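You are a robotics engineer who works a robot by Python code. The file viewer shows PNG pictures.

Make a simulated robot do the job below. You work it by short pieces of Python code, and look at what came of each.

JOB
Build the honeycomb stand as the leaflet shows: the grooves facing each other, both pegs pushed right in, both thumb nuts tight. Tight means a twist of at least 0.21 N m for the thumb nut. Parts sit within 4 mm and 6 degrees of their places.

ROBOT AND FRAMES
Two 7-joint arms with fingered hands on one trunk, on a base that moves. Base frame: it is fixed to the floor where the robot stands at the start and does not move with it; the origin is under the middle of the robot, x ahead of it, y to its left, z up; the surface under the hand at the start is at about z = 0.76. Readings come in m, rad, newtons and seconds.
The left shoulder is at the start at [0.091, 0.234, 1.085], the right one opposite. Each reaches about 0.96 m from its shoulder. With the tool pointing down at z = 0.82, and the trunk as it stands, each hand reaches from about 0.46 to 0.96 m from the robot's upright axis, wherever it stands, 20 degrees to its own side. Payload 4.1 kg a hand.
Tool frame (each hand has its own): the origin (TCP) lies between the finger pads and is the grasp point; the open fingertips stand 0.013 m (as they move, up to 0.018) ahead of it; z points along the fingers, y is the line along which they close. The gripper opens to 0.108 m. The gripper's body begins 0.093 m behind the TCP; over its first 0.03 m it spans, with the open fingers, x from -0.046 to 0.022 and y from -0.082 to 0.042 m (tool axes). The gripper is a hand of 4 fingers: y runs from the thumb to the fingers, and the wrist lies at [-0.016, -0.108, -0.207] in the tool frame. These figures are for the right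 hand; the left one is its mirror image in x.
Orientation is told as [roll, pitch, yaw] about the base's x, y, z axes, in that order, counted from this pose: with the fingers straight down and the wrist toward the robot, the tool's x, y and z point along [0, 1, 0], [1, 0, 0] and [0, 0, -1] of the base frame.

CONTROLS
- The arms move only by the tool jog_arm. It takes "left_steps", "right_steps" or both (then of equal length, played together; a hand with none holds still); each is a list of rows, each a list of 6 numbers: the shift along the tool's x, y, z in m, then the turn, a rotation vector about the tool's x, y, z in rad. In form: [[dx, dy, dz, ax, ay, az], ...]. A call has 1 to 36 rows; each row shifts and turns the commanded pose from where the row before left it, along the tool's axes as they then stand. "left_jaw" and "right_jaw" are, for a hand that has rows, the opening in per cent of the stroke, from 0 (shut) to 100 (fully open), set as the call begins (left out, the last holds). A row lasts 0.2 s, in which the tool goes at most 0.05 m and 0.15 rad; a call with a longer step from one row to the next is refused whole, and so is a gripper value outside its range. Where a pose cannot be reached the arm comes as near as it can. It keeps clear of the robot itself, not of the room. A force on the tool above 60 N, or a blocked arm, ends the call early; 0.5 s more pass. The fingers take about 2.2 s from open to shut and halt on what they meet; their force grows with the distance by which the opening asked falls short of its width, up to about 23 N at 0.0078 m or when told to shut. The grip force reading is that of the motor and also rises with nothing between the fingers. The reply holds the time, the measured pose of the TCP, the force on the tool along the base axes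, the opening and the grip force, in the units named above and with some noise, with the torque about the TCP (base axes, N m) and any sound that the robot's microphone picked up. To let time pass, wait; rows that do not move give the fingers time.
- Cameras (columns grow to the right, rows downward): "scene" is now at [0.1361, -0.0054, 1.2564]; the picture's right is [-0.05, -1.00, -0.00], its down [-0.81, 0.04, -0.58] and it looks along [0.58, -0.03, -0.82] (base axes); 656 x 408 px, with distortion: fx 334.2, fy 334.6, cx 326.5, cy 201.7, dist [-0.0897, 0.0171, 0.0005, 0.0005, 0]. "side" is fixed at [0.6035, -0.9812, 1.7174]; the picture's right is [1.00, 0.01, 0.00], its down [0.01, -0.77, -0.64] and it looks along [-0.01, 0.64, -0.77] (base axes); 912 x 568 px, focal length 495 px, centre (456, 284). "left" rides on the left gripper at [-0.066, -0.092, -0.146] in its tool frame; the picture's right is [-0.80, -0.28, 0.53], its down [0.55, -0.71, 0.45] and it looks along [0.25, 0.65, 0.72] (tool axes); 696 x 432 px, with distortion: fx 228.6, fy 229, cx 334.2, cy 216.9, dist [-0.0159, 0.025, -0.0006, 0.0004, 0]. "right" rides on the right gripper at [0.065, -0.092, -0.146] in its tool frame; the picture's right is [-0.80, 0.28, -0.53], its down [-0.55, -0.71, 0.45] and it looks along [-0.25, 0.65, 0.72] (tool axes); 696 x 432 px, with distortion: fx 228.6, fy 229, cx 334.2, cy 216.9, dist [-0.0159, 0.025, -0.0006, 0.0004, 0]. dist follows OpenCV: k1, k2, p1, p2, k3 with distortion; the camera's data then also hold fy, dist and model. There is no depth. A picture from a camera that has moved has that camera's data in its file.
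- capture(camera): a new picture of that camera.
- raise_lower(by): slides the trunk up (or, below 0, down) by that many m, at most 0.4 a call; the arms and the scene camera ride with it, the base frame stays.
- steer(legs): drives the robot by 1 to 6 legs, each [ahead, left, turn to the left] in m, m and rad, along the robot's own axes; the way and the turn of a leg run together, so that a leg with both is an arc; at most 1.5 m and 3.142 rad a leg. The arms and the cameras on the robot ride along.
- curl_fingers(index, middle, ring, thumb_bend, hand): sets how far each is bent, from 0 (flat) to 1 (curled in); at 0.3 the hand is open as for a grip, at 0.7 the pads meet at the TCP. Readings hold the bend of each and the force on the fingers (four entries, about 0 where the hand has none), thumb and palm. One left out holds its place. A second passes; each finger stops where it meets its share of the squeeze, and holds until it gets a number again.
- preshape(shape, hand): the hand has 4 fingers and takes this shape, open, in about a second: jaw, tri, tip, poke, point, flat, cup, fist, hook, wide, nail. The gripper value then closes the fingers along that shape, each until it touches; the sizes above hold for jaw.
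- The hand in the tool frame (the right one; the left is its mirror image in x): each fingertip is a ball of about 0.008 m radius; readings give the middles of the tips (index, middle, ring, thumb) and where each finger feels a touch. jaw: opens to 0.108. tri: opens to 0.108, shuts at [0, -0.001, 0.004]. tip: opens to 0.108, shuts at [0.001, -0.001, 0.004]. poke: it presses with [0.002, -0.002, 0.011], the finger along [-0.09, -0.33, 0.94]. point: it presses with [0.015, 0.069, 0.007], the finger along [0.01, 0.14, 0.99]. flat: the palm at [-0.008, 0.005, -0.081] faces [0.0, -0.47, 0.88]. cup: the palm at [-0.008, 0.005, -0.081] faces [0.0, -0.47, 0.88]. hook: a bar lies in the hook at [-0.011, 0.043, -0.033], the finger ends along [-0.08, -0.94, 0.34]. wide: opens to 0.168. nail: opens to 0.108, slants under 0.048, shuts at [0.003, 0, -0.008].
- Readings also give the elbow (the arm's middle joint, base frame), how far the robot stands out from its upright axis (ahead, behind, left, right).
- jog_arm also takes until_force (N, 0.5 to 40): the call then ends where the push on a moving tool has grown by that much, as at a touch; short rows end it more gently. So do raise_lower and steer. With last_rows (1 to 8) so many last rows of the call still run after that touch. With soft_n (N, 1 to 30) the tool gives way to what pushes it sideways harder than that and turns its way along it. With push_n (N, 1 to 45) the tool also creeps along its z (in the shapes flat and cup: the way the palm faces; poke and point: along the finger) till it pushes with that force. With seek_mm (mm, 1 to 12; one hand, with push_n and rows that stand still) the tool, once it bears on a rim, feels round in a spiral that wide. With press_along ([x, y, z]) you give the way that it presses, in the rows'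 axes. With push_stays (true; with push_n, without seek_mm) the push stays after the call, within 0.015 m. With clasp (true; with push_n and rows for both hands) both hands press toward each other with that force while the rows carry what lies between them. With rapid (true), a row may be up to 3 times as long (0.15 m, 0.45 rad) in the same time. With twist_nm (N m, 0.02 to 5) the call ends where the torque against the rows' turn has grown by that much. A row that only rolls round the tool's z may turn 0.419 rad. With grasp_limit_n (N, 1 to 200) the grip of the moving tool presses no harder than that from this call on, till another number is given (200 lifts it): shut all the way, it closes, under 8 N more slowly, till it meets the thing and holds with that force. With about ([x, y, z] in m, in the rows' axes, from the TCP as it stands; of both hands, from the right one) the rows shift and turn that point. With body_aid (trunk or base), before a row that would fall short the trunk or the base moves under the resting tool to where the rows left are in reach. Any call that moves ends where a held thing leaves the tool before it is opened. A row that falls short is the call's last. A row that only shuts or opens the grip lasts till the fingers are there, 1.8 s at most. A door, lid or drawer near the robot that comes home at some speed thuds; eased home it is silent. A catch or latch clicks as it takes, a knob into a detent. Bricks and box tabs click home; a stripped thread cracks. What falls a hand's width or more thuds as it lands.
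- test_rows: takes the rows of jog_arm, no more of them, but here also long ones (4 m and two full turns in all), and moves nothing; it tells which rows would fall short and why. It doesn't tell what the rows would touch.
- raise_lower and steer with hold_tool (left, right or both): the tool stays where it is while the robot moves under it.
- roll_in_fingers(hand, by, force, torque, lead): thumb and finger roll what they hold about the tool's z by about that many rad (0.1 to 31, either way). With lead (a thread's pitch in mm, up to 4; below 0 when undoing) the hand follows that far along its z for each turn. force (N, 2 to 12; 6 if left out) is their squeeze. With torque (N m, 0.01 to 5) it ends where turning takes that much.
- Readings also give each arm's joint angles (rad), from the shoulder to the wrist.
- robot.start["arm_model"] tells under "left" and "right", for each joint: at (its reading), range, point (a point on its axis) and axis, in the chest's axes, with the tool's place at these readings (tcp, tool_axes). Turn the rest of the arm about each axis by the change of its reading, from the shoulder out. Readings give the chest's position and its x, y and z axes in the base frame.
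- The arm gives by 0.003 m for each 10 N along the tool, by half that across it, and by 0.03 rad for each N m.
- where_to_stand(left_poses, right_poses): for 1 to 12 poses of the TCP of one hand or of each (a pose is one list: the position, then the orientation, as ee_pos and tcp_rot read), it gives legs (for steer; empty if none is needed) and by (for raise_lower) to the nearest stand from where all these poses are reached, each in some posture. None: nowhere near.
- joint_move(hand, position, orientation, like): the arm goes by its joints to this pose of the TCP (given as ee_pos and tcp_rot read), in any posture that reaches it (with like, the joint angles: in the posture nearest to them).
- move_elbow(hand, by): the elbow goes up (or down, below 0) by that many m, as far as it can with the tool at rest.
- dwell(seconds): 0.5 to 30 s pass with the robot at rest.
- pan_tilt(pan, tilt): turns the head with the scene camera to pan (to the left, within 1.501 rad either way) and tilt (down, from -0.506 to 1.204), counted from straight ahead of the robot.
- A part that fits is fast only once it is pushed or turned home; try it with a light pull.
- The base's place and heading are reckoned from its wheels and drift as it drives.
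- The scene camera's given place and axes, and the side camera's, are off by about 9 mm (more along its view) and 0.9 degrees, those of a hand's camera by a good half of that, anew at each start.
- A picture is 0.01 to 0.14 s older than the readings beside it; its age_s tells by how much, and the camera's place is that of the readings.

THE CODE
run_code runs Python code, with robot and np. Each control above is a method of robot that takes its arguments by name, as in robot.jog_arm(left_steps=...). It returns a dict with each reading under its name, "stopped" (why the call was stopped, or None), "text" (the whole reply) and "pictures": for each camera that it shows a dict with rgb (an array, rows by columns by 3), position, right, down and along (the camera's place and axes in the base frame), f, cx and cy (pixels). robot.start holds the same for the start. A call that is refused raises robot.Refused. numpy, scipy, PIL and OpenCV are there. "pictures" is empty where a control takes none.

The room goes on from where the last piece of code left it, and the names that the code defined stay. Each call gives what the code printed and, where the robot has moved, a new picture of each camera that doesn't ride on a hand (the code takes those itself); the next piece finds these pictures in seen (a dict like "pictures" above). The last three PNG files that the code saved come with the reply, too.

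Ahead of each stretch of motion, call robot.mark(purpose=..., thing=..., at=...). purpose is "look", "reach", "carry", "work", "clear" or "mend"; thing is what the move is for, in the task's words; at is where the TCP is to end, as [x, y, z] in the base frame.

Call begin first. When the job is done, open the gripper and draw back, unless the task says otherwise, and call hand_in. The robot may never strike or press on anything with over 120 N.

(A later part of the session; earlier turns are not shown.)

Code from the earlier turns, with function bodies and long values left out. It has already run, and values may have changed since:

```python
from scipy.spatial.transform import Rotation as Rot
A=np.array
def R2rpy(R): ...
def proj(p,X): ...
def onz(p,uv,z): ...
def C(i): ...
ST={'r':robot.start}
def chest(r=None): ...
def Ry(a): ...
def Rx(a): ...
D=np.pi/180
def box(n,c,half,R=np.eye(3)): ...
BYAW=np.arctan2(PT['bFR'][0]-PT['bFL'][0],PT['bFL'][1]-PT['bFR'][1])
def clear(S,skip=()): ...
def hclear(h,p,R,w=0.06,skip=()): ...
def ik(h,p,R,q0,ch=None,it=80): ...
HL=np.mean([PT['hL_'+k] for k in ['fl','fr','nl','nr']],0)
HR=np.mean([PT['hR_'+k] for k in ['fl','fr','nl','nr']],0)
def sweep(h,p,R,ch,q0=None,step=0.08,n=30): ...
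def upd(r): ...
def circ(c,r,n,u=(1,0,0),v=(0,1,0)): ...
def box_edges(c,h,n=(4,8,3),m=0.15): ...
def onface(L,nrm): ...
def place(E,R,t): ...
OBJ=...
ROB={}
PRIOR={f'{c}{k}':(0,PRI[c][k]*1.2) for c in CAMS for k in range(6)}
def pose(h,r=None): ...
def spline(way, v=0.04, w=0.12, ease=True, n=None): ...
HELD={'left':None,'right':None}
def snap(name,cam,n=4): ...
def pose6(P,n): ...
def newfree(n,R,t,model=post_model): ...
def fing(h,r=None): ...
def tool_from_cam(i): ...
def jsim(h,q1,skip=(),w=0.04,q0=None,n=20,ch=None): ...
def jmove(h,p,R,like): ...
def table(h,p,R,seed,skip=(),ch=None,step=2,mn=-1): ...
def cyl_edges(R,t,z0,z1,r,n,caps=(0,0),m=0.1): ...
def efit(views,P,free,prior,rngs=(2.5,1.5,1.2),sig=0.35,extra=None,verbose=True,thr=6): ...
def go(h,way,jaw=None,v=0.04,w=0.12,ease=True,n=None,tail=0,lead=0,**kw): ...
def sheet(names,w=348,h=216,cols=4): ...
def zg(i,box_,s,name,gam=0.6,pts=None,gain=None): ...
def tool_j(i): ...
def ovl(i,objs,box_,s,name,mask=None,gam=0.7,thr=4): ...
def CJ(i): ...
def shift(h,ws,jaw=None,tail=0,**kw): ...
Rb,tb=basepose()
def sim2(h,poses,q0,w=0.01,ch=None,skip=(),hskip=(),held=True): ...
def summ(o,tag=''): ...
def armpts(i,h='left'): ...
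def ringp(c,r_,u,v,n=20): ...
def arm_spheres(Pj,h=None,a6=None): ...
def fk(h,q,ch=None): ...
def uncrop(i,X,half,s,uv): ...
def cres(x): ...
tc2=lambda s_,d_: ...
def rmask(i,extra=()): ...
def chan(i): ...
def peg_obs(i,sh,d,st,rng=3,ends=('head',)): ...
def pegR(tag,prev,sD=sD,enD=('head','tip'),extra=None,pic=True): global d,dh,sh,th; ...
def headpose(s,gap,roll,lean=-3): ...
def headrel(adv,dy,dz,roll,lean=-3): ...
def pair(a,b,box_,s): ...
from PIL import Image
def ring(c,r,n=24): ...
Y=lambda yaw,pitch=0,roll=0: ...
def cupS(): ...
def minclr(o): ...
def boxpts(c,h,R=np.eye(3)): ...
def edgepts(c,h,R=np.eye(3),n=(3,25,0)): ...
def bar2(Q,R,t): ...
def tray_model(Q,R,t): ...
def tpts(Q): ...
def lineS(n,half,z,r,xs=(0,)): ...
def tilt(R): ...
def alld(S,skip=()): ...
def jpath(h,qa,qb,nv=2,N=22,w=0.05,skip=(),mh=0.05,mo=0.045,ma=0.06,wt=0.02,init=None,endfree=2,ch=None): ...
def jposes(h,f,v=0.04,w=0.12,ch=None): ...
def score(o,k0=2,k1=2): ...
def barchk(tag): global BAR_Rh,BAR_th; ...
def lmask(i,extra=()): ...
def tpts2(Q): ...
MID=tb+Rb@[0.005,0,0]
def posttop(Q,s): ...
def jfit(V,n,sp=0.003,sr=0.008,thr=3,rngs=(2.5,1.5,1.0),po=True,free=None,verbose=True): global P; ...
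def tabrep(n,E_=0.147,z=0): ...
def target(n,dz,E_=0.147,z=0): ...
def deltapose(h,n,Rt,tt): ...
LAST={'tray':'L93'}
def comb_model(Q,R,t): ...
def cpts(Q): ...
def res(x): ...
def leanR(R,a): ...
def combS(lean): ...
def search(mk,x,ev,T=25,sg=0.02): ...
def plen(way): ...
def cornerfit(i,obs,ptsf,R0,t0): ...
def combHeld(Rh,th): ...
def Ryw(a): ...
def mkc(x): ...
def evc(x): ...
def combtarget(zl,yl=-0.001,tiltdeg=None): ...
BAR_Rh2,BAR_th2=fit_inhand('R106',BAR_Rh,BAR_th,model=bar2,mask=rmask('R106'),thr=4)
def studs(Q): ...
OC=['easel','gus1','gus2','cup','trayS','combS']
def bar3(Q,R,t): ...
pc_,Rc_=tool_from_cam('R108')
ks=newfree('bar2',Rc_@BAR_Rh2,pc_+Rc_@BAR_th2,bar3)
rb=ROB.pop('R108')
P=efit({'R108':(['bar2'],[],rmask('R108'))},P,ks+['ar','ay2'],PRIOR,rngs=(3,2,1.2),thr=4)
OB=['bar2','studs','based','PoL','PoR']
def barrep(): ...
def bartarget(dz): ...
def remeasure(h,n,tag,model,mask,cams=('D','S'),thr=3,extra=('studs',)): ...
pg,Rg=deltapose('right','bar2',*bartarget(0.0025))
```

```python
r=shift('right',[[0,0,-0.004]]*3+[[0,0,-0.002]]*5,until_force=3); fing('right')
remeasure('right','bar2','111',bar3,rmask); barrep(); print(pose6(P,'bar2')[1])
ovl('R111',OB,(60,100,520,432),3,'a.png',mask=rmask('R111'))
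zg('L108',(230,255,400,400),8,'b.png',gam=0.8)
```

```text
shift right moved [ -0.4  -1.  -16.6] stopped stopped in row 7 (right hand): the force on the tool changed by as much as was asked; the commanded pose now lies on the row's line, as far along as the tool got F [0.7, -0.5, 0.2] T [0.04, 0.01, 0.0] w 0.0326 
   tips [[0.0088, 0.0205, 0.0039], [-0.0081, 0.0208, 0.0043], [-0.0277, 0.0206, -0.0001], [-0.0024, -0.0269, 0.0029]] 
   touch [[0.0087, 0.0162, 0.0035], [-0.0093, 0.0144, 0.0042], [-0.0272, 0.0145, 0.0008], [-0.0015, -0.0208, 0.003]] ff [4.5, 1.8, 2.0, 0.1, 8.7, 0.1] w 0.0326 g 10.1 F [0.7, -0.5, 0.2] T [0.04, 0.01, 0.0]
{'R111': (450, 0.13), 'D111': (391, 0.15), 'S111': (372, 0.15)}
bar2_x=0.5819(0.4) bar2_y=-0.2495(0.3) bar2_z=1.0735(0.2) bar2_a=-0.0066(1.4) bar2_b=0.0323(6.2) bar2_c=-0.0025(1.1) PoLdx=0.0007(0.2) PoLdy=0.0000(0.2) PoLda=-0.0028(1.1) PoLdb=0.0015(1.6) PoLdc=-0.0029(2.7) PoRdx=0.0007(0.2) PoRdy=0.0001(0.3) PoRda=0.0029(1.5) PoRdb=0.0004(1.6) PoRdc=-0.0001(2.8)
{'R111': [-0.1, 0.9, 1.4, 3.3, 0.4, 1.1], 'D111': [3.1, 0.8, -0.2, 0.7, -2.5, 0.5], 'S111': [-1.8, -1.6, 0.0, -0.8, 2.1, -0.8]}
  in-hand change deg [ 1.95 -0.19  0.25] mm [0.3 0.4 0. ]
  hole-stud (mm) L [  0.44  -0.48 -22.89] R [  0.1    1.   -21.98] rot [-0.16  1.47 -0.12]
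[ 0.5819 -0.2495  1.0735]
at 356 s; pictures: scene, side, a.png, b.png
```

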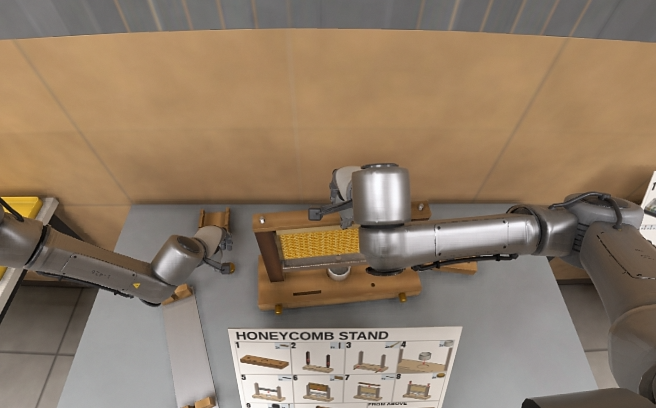

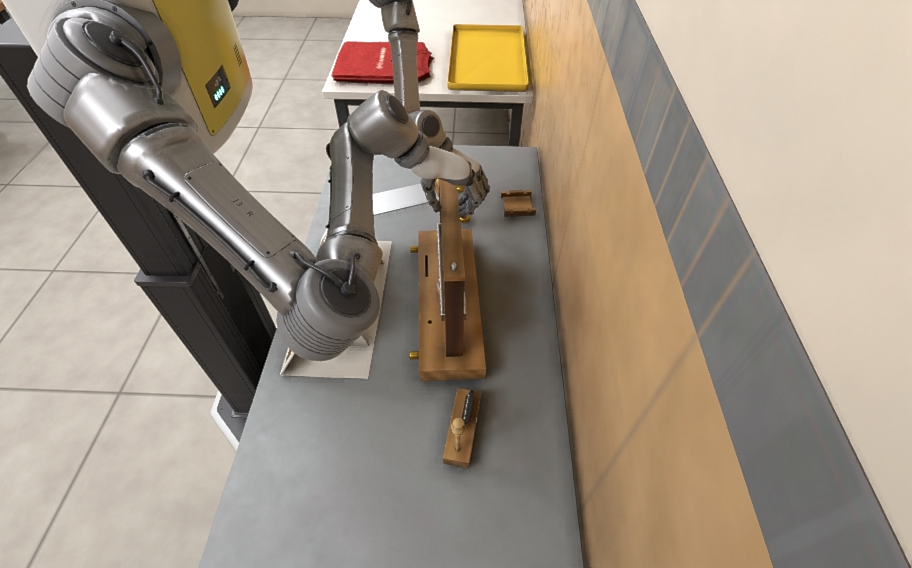

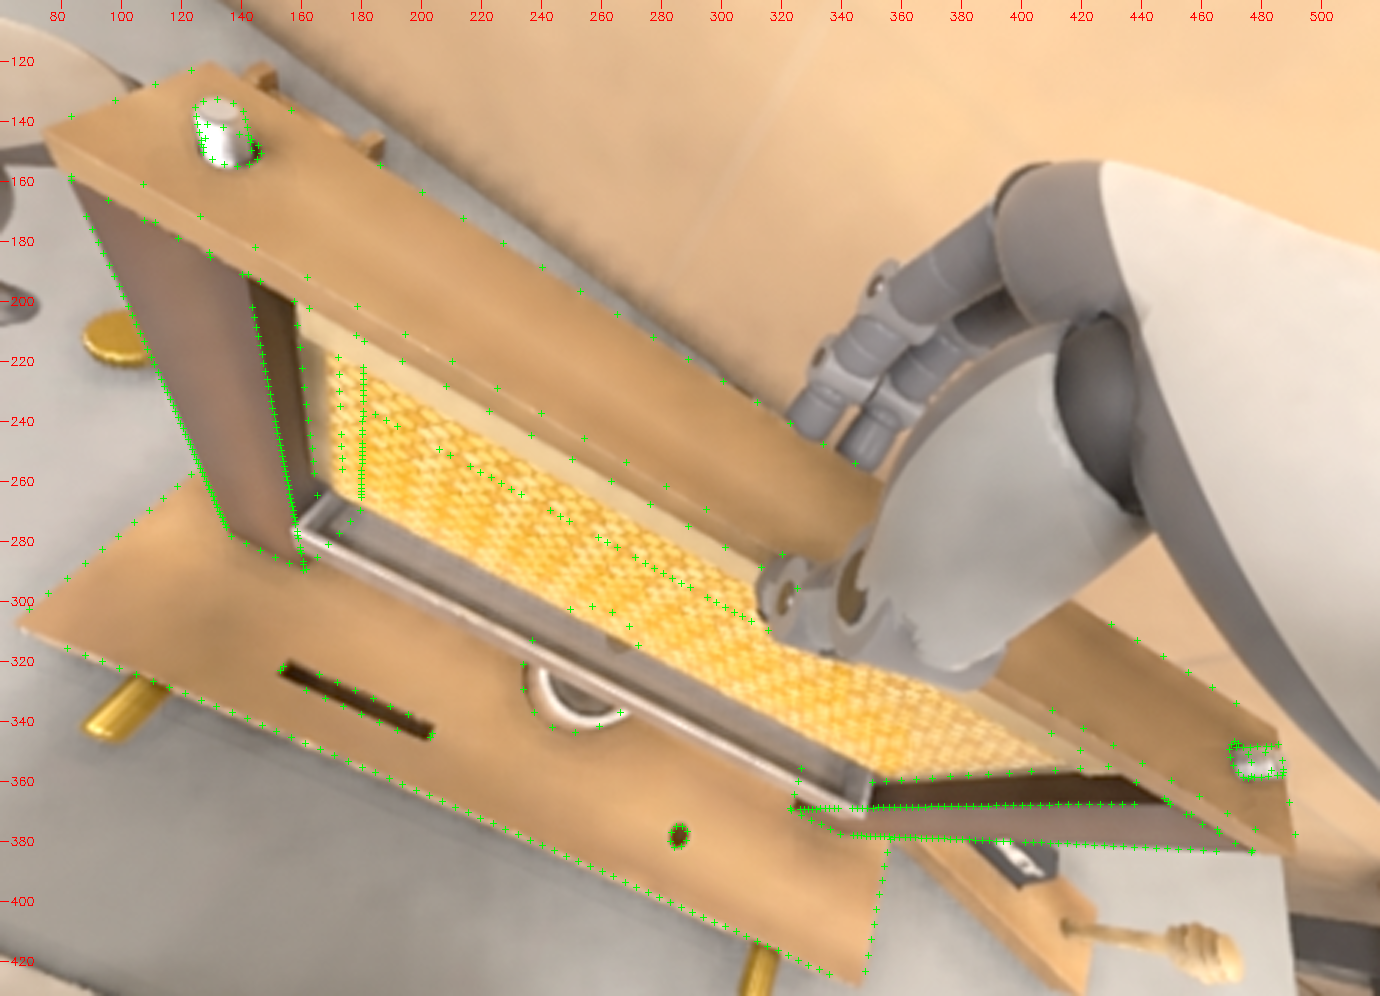

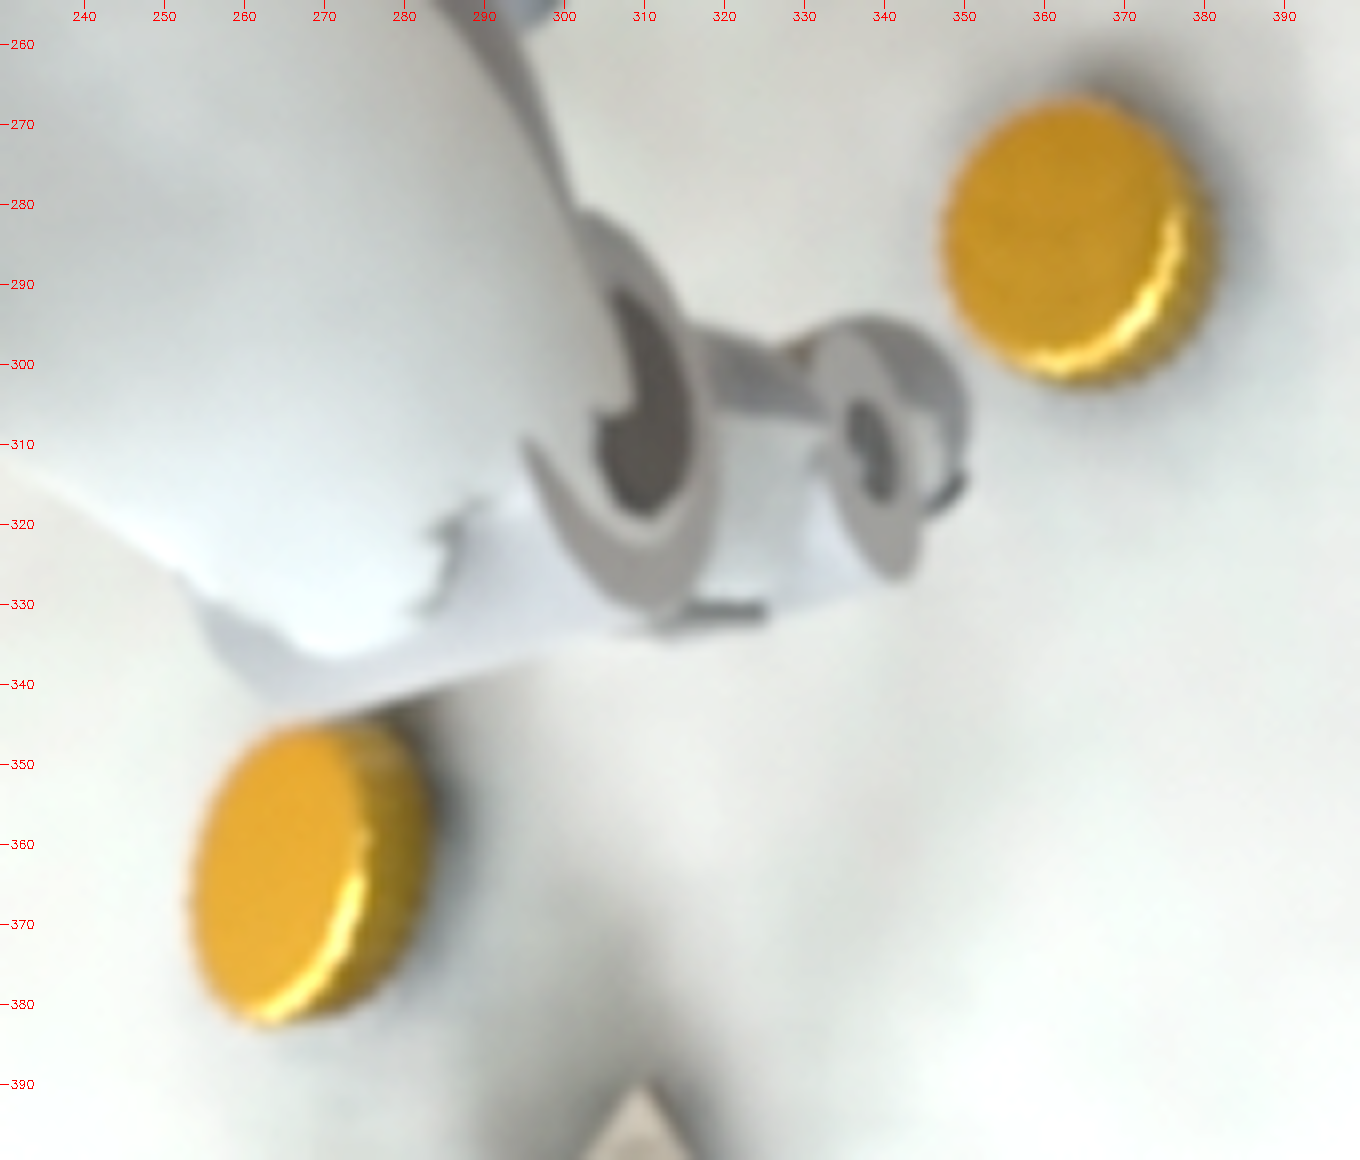

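```python
box('barS',MID+[0.001,0,0.256],[0.018,0.18,0.006],Rb)
P.update(nr=0.015,nh=0.012,n1x=0.614,n1y=0.052,n2x=0.604,n2y=0.186,nz=0.759)
PRIOR.update(nr=(0.015,0.003),nh=(0.012,0.004),nz=(0.759,0.0015))
def nut_edges(Q,R,t): return cyl_edges(R,t,0,Q['nh'],Q['nr'],2,caps=(16,16),m=0.3)
def nutsm(Q): return np.concatenate([nut_edges(Q,np.eye(3),A([Q[f'n{k}x'],Q[f'n{k}y'],Q['nz']])) for k in (1,2)]),[]
OBJ['nuts']=nutsm
for k,uv in ((1,(362.5,283.5)),(2,(264,363.5))):
    X=onz(C('L108'),uv,0.771); print(X); P[f'n{k}x'],P[f'n{k}y']=X[:2]
rb=ROB.pop('L108'); P=efit({'L108':(['nuts'],[],lmask('L108')&False)},P,['n1x','n1y','n2x','n2y','nr','nh'],PRIOR,rngs=(3,2,1.2),thr=4)
ovl('L108',['nuts'],(230,255,400,400),6,'a.png',mask=lmask('L108')&False); ROB['L108']=rb
zg('S111',(405,225,505,285),12,'b.png',gam=0.8); zg('L107',(540,170,696,270),8,'c.png',gam=0.8)
```

```text
[0.6138 0.0523 0.771 ]
[0.6046 0.1891 0.771 ]
{'L108': (54, 0.11)}
n1x=0.6141(0.2) n1y=0.0528(0.1) n2x=0.6048(0.2) n2y=0.1887(0.3) nr=0.0161(0.1) nh=0.0121(0.4)
at 356 s; pictures: a.png, b.png, c.png
```

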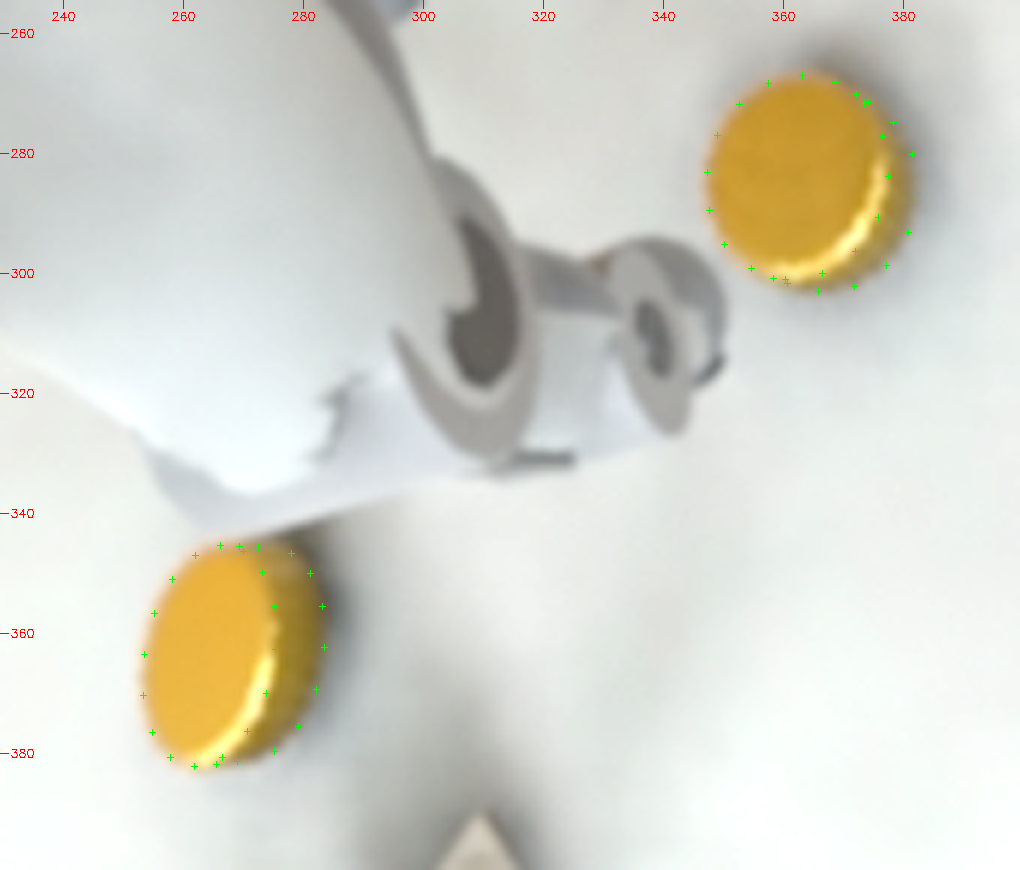

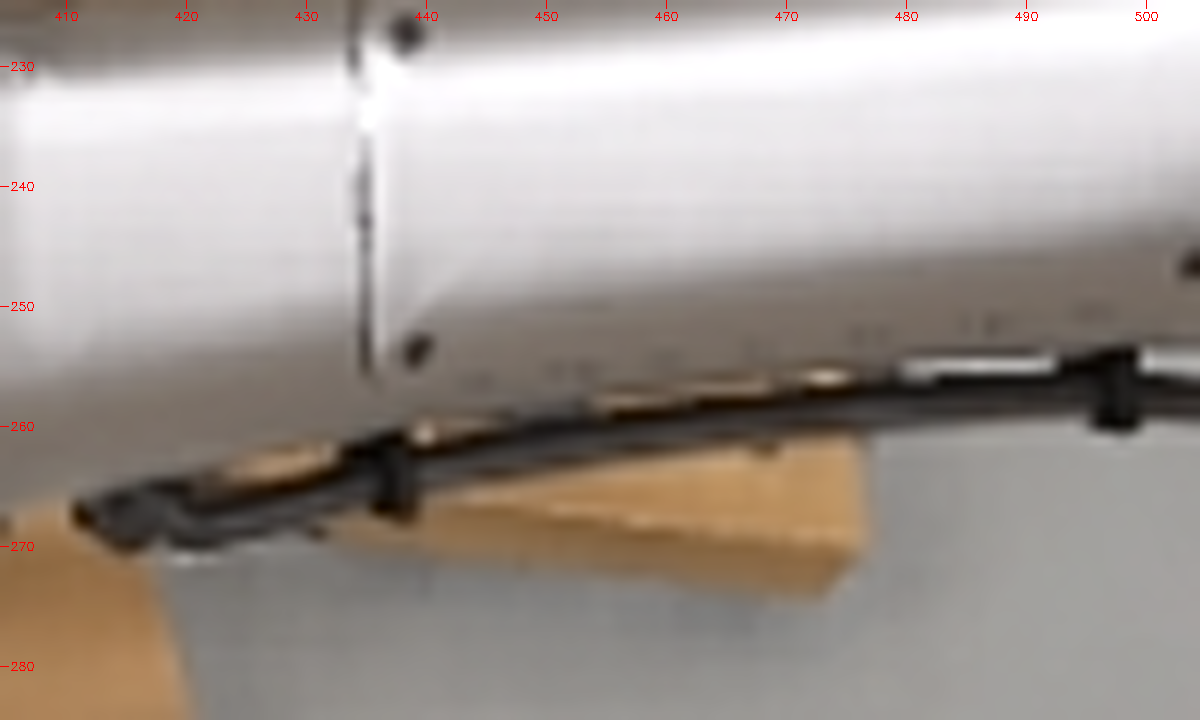

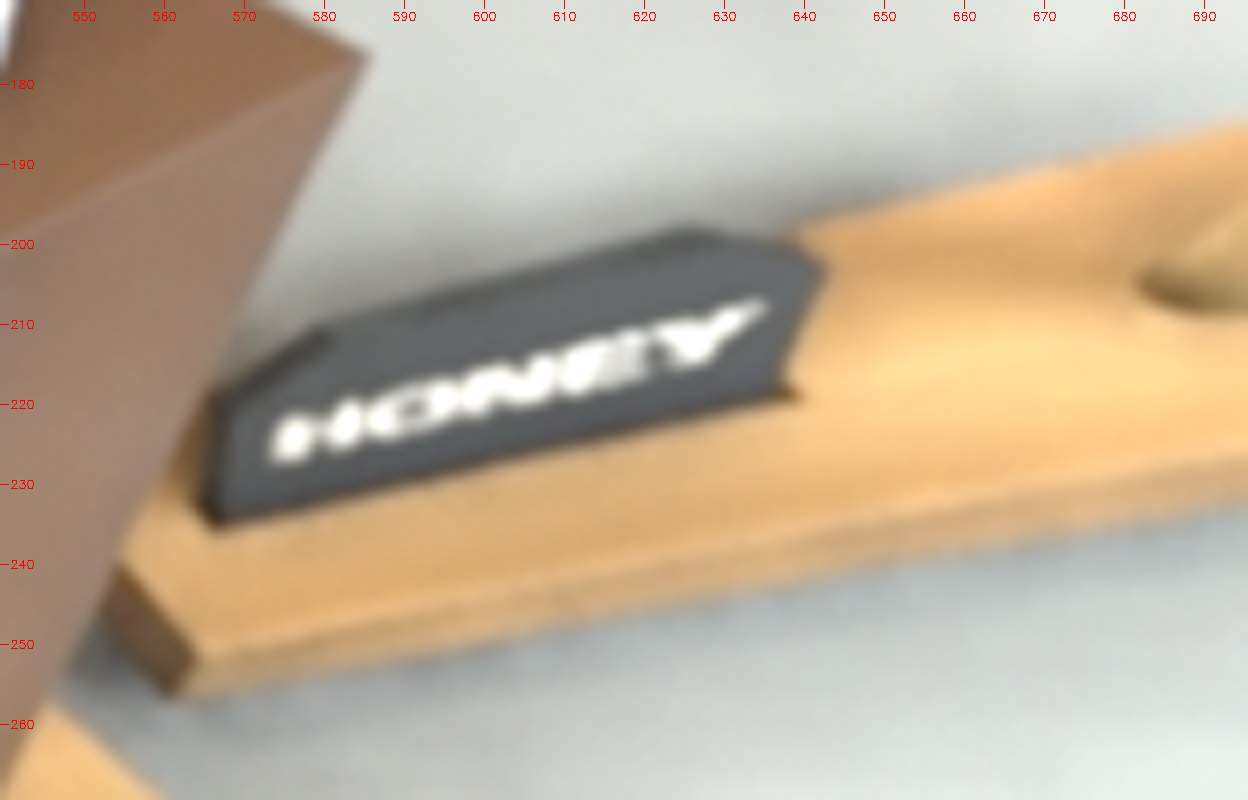

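```python
HELD['right']=None
SLOT=tb+Rb@[-0.050,0.085,0]; DH=tb+Rb@[-0.045,-0.085,0]
for s,Hh in (('L',HL),('R',HR)): box('nut'+s,Hh+[0,0,0.269],[0.016,0.016,0.007],Rb)
def YL(yaw,lean,pitch=0): return Y(yaw)@Ry(-lean*D)@Rx(pitch*D)
print(YL(90,15)[:,2])
seed=[0.8,0.7,-1.8,1.6,0.5,0.2,0.8]
for name,p_,w in (('sign',SLOT+[0,0,0.03],0.07),('dipper',DH+[0,0,0.115],0.026)):
    for lean in (10,15,20,25):
        R_=YL(90+BYAW/D,lean); out=sweep('right',p_,R_,chest(),seed)
        cl=[(clear(arm_spheres(fk('right',q)[2])),q) for q in out]; b=max(cl,key=lambda t:t[0][0]) if cl else None
        print(name,lean,'hand',hclear('right',p_,R_,w,('base',)),'best arm',b[0],np.round(b[1],2), 'n>0.025:',sum(c[0][0]>0.025 for c in cl))
```

```text
[ 0.2588 -0.     -0.9659]
sign 10 hand (-0.003, 'trayS') best arm (0.013, 'barS') [ 1.16  0.48 -2.17  1.55 -0.55 -0.17  1.52] n>0.025: 0
sign 15 hand (0.0, 'trayS') best arm (0.031, 'barS') [ 1.12  0.49 -2.16  1.61 -0.47 -0.3   1.34] n>0.025: 9
sign 20 hand (0.002, 'trayS') best arm (0.048, 'barS') [ 1.04  0.52 -2.1   1.65 -0.41 -0.4   1.15] n>0.025: 8
sign 25 hand (0.004, 'trayS') best arm (0.039, 'easel') [ 1.04  0.51 -2.13  1.66 -0.52 -0.49  1.2 ] n>0.025: 9
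dipper 10 hand (0.002, 'combS') best arm (0.029, 'nutR') [ 1.14  0.99 -2.04  1.79 -0.74  0.07  1.45] n>0.025: 12
dipper 15 hand (0.003, 'combS') best arm (0.042, 'nutR') [ 1.12  1.   -2.05  1.83 -0.77 -0.04  1.4 ] n>0.025: 60
dipper 20 hand (0.004, 'combS') best arm (0.055, 'nutR') [ 1.1   1.01 -2.06  1.86 -0.79 -0.14  1.35] n>0.025: 45
dipper 25 hand (0.005, 'combS') best arm (0.069, 'nutR') [ 1.1   1.   -2.09  1.87 -0.91 -0.24  1.41] n>0.025: 42
at 356 s; pictures: none, as the robot has not moved
```

```python
RD=YL(90,20); pD=A([0.604,-0.617,0.895])
_=table('right',pD,RD,[0.6,1.2,-1.6,1.5,-0.5,0.5,1.2],step=2,skip=('dipper0',))
st=pose('right'); qR=A(ST['r']['right_joint angles']); hovD=(pD-RD[:,2]*0.06+[0,-0.005,0],RD)
def mkd(x): return [st,(st[0]+[0,0,0.04],st[1]),(A(x[0:3]),YL(x[3]*300,x[4]*300)),(A(x[5:8]),YL(x[8]*300,x[9]*300)),hovD]
def evd(x):
    w=mkd(x); o=sim2('right',spline(w),qR,w=0.05,hskip=('table','barS','combS')); return score(o,1,1)-1*plen(w)-0.3*abs(o[-1][0][2]+1.8),o
xd,obd=search(mkd,A([0.61,-0.42,1.14,35/300,5/300,0.60,-0.58,1.06,70/300,15/300]),evd,T=40)
for (p,R),t in zip(spline(mkd(xd)),obd): print(np.round(p,3),np.round(A(R2rpy(R))/D),np.round(t[0],2),t[2],t[3])
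```

```text
[ 1.27  1.12 -2.56  1.59  1.02  0.58 -0.4 ] [ 0.42 -0.71  1.41] (0.221, 'wall')
     [ 1.18  1.19 -2.39  1.57  0.82  0.52 -0.27] [ 0.4  -0.73  1.4 ] (0.221, 'wall')
     [ 1.08  1.23 -2.24  1.54  0.61  0.48 -0.12] [ 0.38 -0.75  1.39] (0.221, 'wall')
     [ 0.97  1.26 -2.08  1.5   0.41  0.47  0.03] [ 0.36 -0.76  1.38] (0.221, 'wall')
     [ 0.87  1.28 -1.93  1.46  0.21  0.48  0.19] [ 0.34 -0.76  1.36] (0.222, 'wall')
     [ 0.77  1.28 -1.76  1.42  0.01  0.5   0.34] [ 0.33 -0.77  1.35] (0.222, 'wall')
     [ 0.66  1.27 -1.59  1.37 -0.19  0.54  0.48] [ 0.31 -0.77  1.33] (0.223, 'wall')
     [ 0.56  1.25 -1.41  1.33 -0.38  0.59  0.61] [ 0.3  -0.77  1.31] (0.223, 'wall')
     [ 0.46  1.22 -1.22  1.29 -0.57  0.65  0.73] [ 0.28 -0.77  1.29] (0.224, 'wall')
     [ 0.37  1.17 -1.02  1.26 -0.76  0.72  0.84] [ 0.27 -0.76  1.27] (0.225, 'wall')
     [ 0.28  1.11 -0.82  1.23 -0.94  0.81  0.92] [ 0.25 -0.76  1.25] (0.225, 'wall')
     [ 0.21  1.03 -0.62  1.2  -1.12  0.91  0.99] [ 0.24 -0.75  1.22] (0.226, 'wall')
     [ 0.16  0.94 -0.41  1.19 -1.31  1.03  1.03] [ 0.23 -0.73  1.19] (0.226, 'wall')
     [ 0.13  0.84 -0.21  1.18 -1.49  1.16  1.05] [ 0.22 -0.71  1.16] (0.226, 'wall')
     [ 0.11  0.72 -0.01  1.18 -1.67  1.29  1.05] [ 0.22 -0.68  1.14] (0.214, 'easel')
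     [ 0.12  0.6   0.18  1.19 -1.85  1.42  1.03] [ 0.23 -0.65  1.11] (0.179, 'easel')
     [ 0.14  0.48  0.37  1.2  -2.03  1.55  0.99] [ 0.23 -0.62  1.09] (0.142, 'easel')
     [ 0.18  0.37  0.56  1.22 -2.21  1.68  0.92] [ 0.25 -0.58  1.08] (0.104, 'easel')
     [ 0.24  0.27  0.74  1.25 -2.39  1.79  0.83] [ 0.27 -0.55  1.07] (0.066, 'easel')
     [ 0.31  0.18  0.93  1.29 -2.58  1.88  0.73] [ 0.29 -0.51  1.07] (0.03, 'easel')
     [ 0.39  0.1   1.11  1.33 -2.77  1.95  0.61] [ 0.31 -0.48  1.08] (0.001, 'easel')
175 [0.693, -0.388, 1.138, 0.087, -0.03, 0.656, -0.52, 1.112, 0.272, 0.034]
0.05 24 arm (0.15, 'wall', 11) hand (0.031, 'dipper0', 23) held (9, None, 0) bad [] marg 0.14 dq 0.19 q [ 0.44  1.4  -0.97  1.78  2.06 -0.6  -1.71] elb [ 0.26 -0.79  1.36]
[ 0.584 -0.246  1.095] [ 3. -1.  5.] [ 0.83  0.7  -1.27  2.34  0.32 -1.66  1.56] (0.159, 'nutR') (0.115, 'nutR')
[ 0.584 -0.246  1.116] [ 3. -1.  5.] [ 0.85  0.7  -1.23  2.37  0.37 -1.69  1.55] (0.166, 'nutR') (0.118, 'nutR')
[ 0.595 -0.258  1.124] [ 4. -1.  9.] [ 0.85  0.77 -1.18  2.37  0.43 -1.58  1.47] (0.18, 'nutR') (0.113, 'nutR')
[ 0.621 -0.285  1.13 ] [ 5. -0. 13.] [ 0.85  0.88 -1.12  2.33  0.52 -1.41  1.35] (0.19, 'nutR') (0.099, 'nutR')
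[ 0.651 -0.32   1.134] [ 6. -0. 17.] [ 0.84  0.98 -1.06  2.26  0.65 -1.23  1.2 ] (0.192, 'nutR') (0.069, 'nutR')
[ 0.678 -0.355  1.137] [ 8. -0. 21.] [ 0.85  1.07 -1.03  2.18  0.8  -1.06  1.03] (0.185, 'wall') (0.059, 'nutR')
[ 0.693 -0.383  1.138] [ 9. -0. 25.] [ 0.87  1.13 -1.03  2.11  0.94 -0.94  0.86] (0.162, 'wall') (0.066, 'nutR')
[ 0.693 -0.401  1.138] [ 8. -1. 30.] [ 0.87  1.18 -1.04  2.09  1.03 -0.87  0.7 ] (0.156, 'wall') (0.066, 'wall')
[ 0.692 -0.417  1.137] [ 6. -1. 36.] [ 0.88  1.22 -1.05  2.08  1.11 -0.81  0.54] (0.154, 'wall') (0.067, 'nutR')
[ 0.69  -0.431  1.136] [ 4. -2. 41.] [ 0.89  1.25 -1.06  2.07  1.2  -0.76  0.38] (0.152, 'wall') (0.071, 'nutR')
[ 0.687 -0.443  1.134] [ 2. -2. 47.] [ 0.9   1.28 -1.07  2.06  1.29 -0.73  0.2 ] (0.151, 'wall') (0.076, 'wall')
[ 0.683 -0.455  1.132] [-0. -2. 52.] [ 0.9   1.31 -1.08  2.05  1.39 -0.71  0.03] (0.15, 'wall') (0.083, 'nutR')
[ 0.679 -0.466  1.129] [-2. -2. 58.] [ 0.91  1.33 -1.09  2.04  1.48 -0.7  -0.16] (0.15, 'wall') (0.082, 'nutR')
[ 0.674 -0.478  1.126] [-4. -2. 64.] [ 0.9   1.35 -1.08  2.02  1.58 -0.7  -0.34] (0.151, 'wall') (0.075, 'nutR')
[ 0.669 -0.49   1.122] [-6. -2. 69.] [ 0.9   1.37 -1.07  2.01  1.67 -0.72 -0.52] (0.152, 'wall') (0.07, 'nutR')
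[ 0.663 -0.502  1.118] [-8. -1. 75.] [ 0.88  1.38 -1.06  1.99  1.75 -0.74 -0.7 ] (0.153, 'wall') (0.068, 'nutR')
[ 0.657 -0.516  1.113] [-10.  -0.  80.] [ 0.86  1.4  -1.04  1.97  1.82 -0.77 -0.87] (0.155, 'wall') (0.068, 'nutR')
[ 0.651 -0.531  1.105] [-12.  -0.  83.] [ 0.83  1.42 -1.03  1.97  1.86 -0.76 -0.98] (0.163, 'wall') (0.072, 'nutR')
[ 0.641 -0.547  1.088] [-13.  -0.  84.] [ 0.77  1.44 -1.02  1.96  1.88 -0.73 -1.08] (0.176, 'wall') (0.073, 'nutR')
[ 0.63  -0.564  1.062] [-15.  -0.  85.] [ 0.71  1.45 -1.02  1.95  1.91 -0.69 -1.2 ] (0.191, 'wall') (0.079, 'nutR')
[ 0.617 -0.581  1.031] [-16.  -0.  87.] [ 0.63  1.45 -1.02  1.92  1.94 -0.64 -1.34] (0.207, 'wall') (0.093, 'postR')
[ 0.602 -0.599  0.997] [-18.  -0.  88.] [ 0.55  1.43 -1.01  1.87  1.99 -0.61 -1.5 ] (0.225, 'wall') (0.074, 'dipper0')
[ 0.59  -0.614  0.968] [-19.  -0.  89.] [ 0.48  1.41 -0.99  1.82  2.04 -0.6  -1.63] (0.23, 'dipper0') (0.047, 'dipper0')
[ 0.583 -0.622  0.951] [-20.   0.  90.] [ 0.44  1.4  -0.97  1.78  2.06 -0.6  -1.71] (0.22, 'dipper0') (0.031, 'dipper0')
at 356 s; pictures: none, as the robot has not moved
```

```python
qa,ok=ik('right',st[0]+[0,0,0.06],st[1],qR)
for lk in ([0.85,1.4,-1.9,1.7,0.1,0.4,0.3],[0.7,1.4,-1.7,1.6,-0.2,0.45,0.5]):
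    qb,ok=ik('right',hovD[0]+[0,0,0.01],hovD[1],lk); print(ok,np.round(qb,2)); tr=jsim('right',qb,q0=qa,w=0.05); print(np.round(tr[::2],3).tolist())
```

```text
True [ 0.94  1.44 -1.93  1.64  0.06  0.46  0.32]
jsim arm (0.063, 'nutR', 10) hand (-0.012, 'nutR', 11) held (9,)
[[0.584, -0.246, 1.136], [0.605, -0.256, 1.105], [0.625, -0.275, 1.075], [0.642, -0.303, 1.046], [0.654, -0.338, 1.021], [0.66, -0.381, 0.998], [0.659, -0.429, 0.98], [0.649, -0.482, 0.967], [0.63, -0.538, 0.959], [0.601, -0.594, 0.959]]
True [ 0.76  1.44 -1.67  1.58 -0.18  0.5   0.52]
jsim arm (0.062, 'nutR', 10) hand (0.003, 'barS', 4) held (9,)
[[0.584, -0.246, 1.136], [0.613, -0.257, 1.111], [0.64, -0.276, 1.087], [0.663, -0.304, 1.063], [0.678, -0.339, 1.041], [0.685, -0.38, 1.02], [0.682, -0.427, 1.001], [0.669, -0.478, 0.984], [0.643, -0.534, 0.971], [0.606, -0.592, 0.963]]
at 356 s; pictures: none, as the robot has not moved
```

```python
qb,ok=ik('right',hovD[0],hovD[1],[0.85,1.42,-1.8,1.6,-0.05,0.48,0.4])
v1,_=ik('right',A([0.63,-0.42,1.14]),YL(20,5),[1.0,1.1,-1.5,2.3,0.4,-1.1,1.2]); v2,_=ik('right',A([0.63,-0.58,1.06]),YL(50,12),[1.0,1.4,-1.8,2.0,0.2,-0.3,0.7])
f,s=jpath('right',qa,qb,init=np.r_[v1,v2],wt=0.0,mh=0.055,skip=('table',))
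ps=jposes('right',f); o=sim2('right',ps,qa,w=0.05,hskip=('table',)); summ(o)
for (p,R),x in zip(ps,o): print(np.round(p,3),np.round(A(R2rpy(R))/D),np.round(x[0],2),x[2],x[3])
```

```text
14 arm (0.172, 'nutR', 6) hand (0.031, 'dipper0', 13) held (9, None, 0) bad [] marg 0.16 dq 0.33 q [ 1.14  1.39 -2.22  1.69  0.43  0.44  0.01] elb [ 0.34 -0.77  1.43]
[ 0.611 -0.274  1.136] [-1. -1. 10.] [ 0.91  0.79 -1.19  2.36  0.46 -1.61  1.42] (0.188, 'nutR') (0.051, 'barS')
[ 0.637 -0.304  1.14 ] [-4. -2. 14.] [ 0.92  0.88 -1.17  2.32  0.5  -1.5   1.29] (0.196, 'nutR') (0.055, 'barS')
[ 0.66  -0.335  1.144] [-7. -2. 19.] [ 0.93  0.96 -1.16  2.28  0.53 -1.38  1.16] (0.197, 'nutR') (0.063, 'barS')
[ 0.678 -0.37   1.146] [-10.  -3.  24.] [ 0.91  1.06 -1.15  2.25  0.55 -1.24  1.02] (0.19, 'nutR') (0.062, 'nutR')
[ 0.687 -0.406  1.141] [-13.  -4.  30.] [ 0.88  1.15 -1.15  2.23  0.54 -1.08  0.88] (0.182, 'nutR') (0.064, 'nutR')
[ 0.686 -0.439  1.13 ] [-15.  -5.  37.] [ 0.83  1.23 -1.16  2.21  0.52 -0.92  0.75] (0.174, 'nutR') (0.066, 'nutR')
[ 0.678 -0.467  1.114] [-18.  -5.  43.] [ 0.78  1.31 -1.18  2.19  0.5  -0.76  0.63] (0.172, 'nutR') (0.077, 'nutR')
[ 0.667 -0.492  1.095] [-20.  -5.  50.] [ 0.73  1.38 -1.21  2.17  0.49 -0.59  0.51] (0.175, 'nutR') (0.073, 'barS')
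[ 0.654 -0.516  1.073] [-21.  -4.  57.] [ 0.7   1.42 -1.26  2.13  0.5  -0.42  0.37] (0.184, 'nutR') (0.059, 'nutR')
[ 0.644 -0.537  1.049] [-22.  -3.  63.] [ 0.71  1.46 -1.36  2.07  0.55 -0.26  0.21] (0.196, 'nutR') (0.055, 'barS')
[ 0.632 -0.558  1.024] [-23.  -3.  70.] [ 0.82  1.48 -1.56  2.01  0.64 -0.09  0.03] (0.21, 'nutR') (0.068, 'barS')
[ 0.619 -0.579  0.999] [-22.  -2.  77.] [ 1.02  1.47 -1.89  1.93  0.71  0.1  -0.11] (0.227, 'nutR') (0.076, 'dipper0')
[ 0.603 -0.6    0.974] [-22.  -1.  83.] [ 1.17  1.42 -2.17  1.82  0.66  0.29 -0.12] (0.231, 'dipper0') (0.052, 'dipper0')
[ 0.583 -0.622  0.951] [-20.   0.  90.] [ 1.14  1.39 -2.22  1.69  0.43  0.44  0.01] (0.223, 'dipper0') (0.031, 'dipper0')
at 356 s; pictures: none, as the robot has not moved
```

```python
st=pose('right'); wr=[(st[0]+[0,0,0.045],st[1]),(A([0.625,-0.33,1.135]),YL(14,3)),(A([0.655,-0.50,1.12]),YL(30,10))]
o=sim2('right',spline([st]+wr),qR,w=0.055,hskip=('table','barS','combS')); summ(o); summ(sim2('right',spline([st]+wr)[3:],o[2][0],w=0.055))
hovD=(pD-RD[:,2]*0.07+[0,-0.005,0],RD); qb,ok=ik('right',hovD[0],hovD[1],[0.85,1.42,-1.8,1.6,-0.05,0.48,0.4])
tr=jsim('right',qb,q0=o[-1][0],w=0.055); print(np.round(tr[::3],3).tolist())
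```

```text
10 arm (0.159, 'nutR', 0) hand (0.036, 'nutR', 5) held (9, None, 0) bad [] marg 0.13 dq 0.13 q [ 0.75  1.37 -1.1   2.23  0.69 -0.89  0.74] elb [ 0.32 -0.78  1.38]
 7 arm (0.195, 'nutR', 4) hand (0.036, 'nutR', 2) held (9, None, 0) bad [] marg 0.15 dq 0.13 q [ 0.75  1.37 -1.1   2.23  0.69 -0.89  0.74] elb [ 0.32 -0.78  1.38]
jsim arm (0.177, 'nutR', 5) hand (0.041, 'dipper0', 19) held (9,)
[[0.655, -0.5, 1.12], [0.676, -0.513, 1.099], [0.687, -0.529, 1.076], [0.685, -0.545, 1.052], [0.67, -0.564, 1.025], [0.641, -0.586, 0.996], [0.598, -0.612, 0.969]]
at 356 s; pictures: none, as the robot has not moved
```

```python
robot.mark(purpose='clear',thing='top bar',at=[float(x) for x in hovD[0]])
r=go('right',wr,jaw=52,lead=3)
snap('R112','right',4)
qn=A(r['right_joint angles']); tr=jsim('right',qb,q0=qn,w=0.055)
r=jmove('right',hovD[0],hovD[1],qb); HELD['right']=None
for c,n in (('R','right'),('D','side'),('S','scene')): snap(c+'113',n,6)
Image.fromarray(sheet(['R112','R113'],w=696,h=432,cols=2)).save('a.png')
```

```text
go right 13 rows; stopped None err [-0.8  0.8 -0.8] [ 0.4  0.1 -0.5] F [0.3, -0.6, 0.0] w 0.0553 q [0.737, 1.368, -1.084, 2.25, 0.681, -0.902, 0.756] elb [0.3127, -0.7809, 1.3821]  clr (0.204, 'nutR')
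jsim arm (0.178, 'nutR', 5) hand (0.041, 'dipper0', 19) held (9,)
  jmove right t 362.6 stopped None err [-0.1 -1.1 -0.9] [ 0.1 -0.2  0. ] q [0.85, 1.466, -1.798, 1.644, -0.065, 0.466, 0.41] elb [0.2915, -0.7905, 1.4064]
at 363 s; pictures: scene, side, a.png
```

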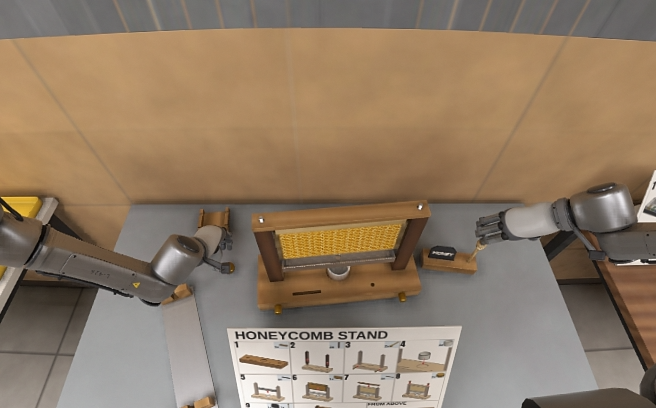

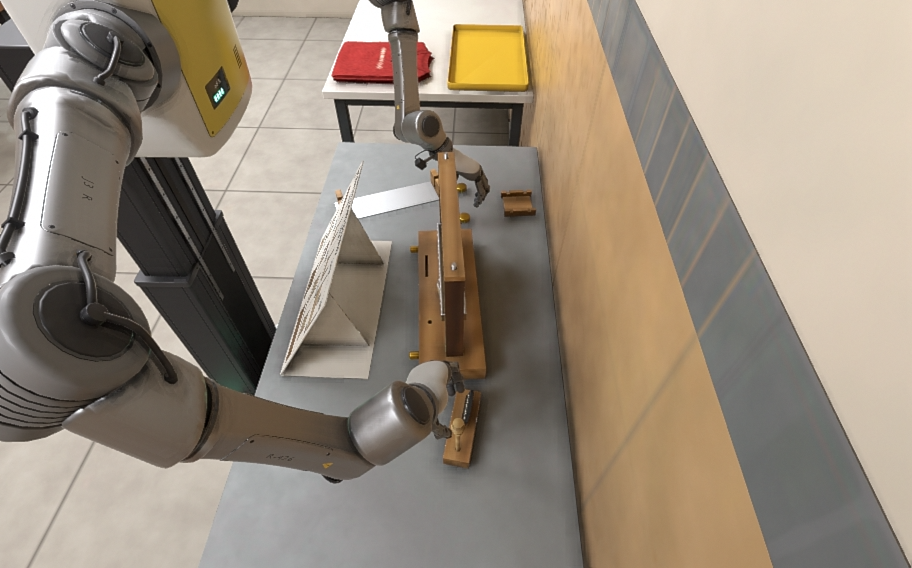

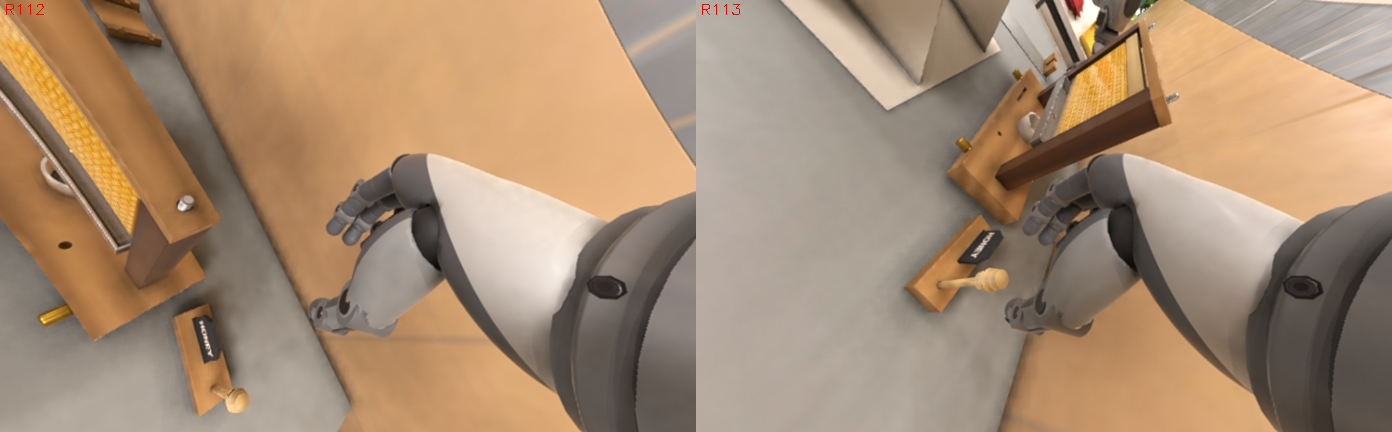

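```python
N1=A([P['n1x'],P['n1y'],0.759]); N2=A([P['n2x'],P['n2y'],0.759]); RN=Y(-5)
pN=N1+[0,0,0.030]-RN@A([0.001,-0.001,0])
robot.mark(purpose='reach',thing='thumb nut',at=[float(x) for x in pN-[0,0,0.017]])
r=upd(robot.preshape(shape='tip',hand='left'))
r=go('left',[(pN,RN)],jaw=41,v=0.012,tail=1); fing('left')
snap('L114','left',6)
def nutfit(i,c0,zfix=True,mask=None,R=None):
    global P
    ks=newfree('nut',np.eye(3) if R is None else R,c0,lambda Q,R,t:(nut_edges(Q,R,t),[]))
    for k in range(6): P[f'j{i}_{k}']=0.
    rb=ROB.pop(i)
    try: P=efit({i:(['nut'],[],lmask(i)&False if mask is None else mask)},P,ks[:2] if zfix else ks[:3],PRIOR,rngs=(4,2,1.2),thr=4)
    finally: ROB[i]=rb
    p,R=tool_from_cam(i); t=pose6(P,'nut')[1]; print('  nut in tool',np.round(R.T@(t-p)*1e3,1)); return t
tn=nutfit('L114',N1)
p,R=pose('left'); tips=A(ST['r']['left_fingertips'])@R.T+p
zg('L114',(260,190,400,350),6,'a.png',gam=0.8,pts=proj(C('L114'),np.r_[OBJ['nut'](P)[0][:,:3],tips[[0,3]]]))
```

```text
go left 7 rows; stopped None err [-0.2  0.4 -0.5] [-0.1  0.1 -0.3] F [0.9, -0.5, -0.3] w 0.0437 q [0.869, 0.841, -2.023, 1.545, -0.241, -0.716, 2.225] elb [0.418, 0.2777, 1.2541]  clr (0.109, 'postL')
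   tips [[0.0, 0.0313, 0.0048], [0.0093, -0.0041, -0.0512], [0.0272, -0.0079, -0.0602], [0.0033, -0.0304, 0.0023]] 
   touch None ff [0.0, 0.0, 0.1, 0.0, 0.0, 0.0] w 0.0437 g 0.1 F [0.9, -0.5, -0.3] T [-0.03, 0.01, 0.04]
{'L114': (27, 0.18)}
nut_x=0.6161(0.1) nut_y=0.0532(0.1)
  nut in tool [-0.2  1.7 31. ]
at 366 s; pictures: scene, side, a.png
```

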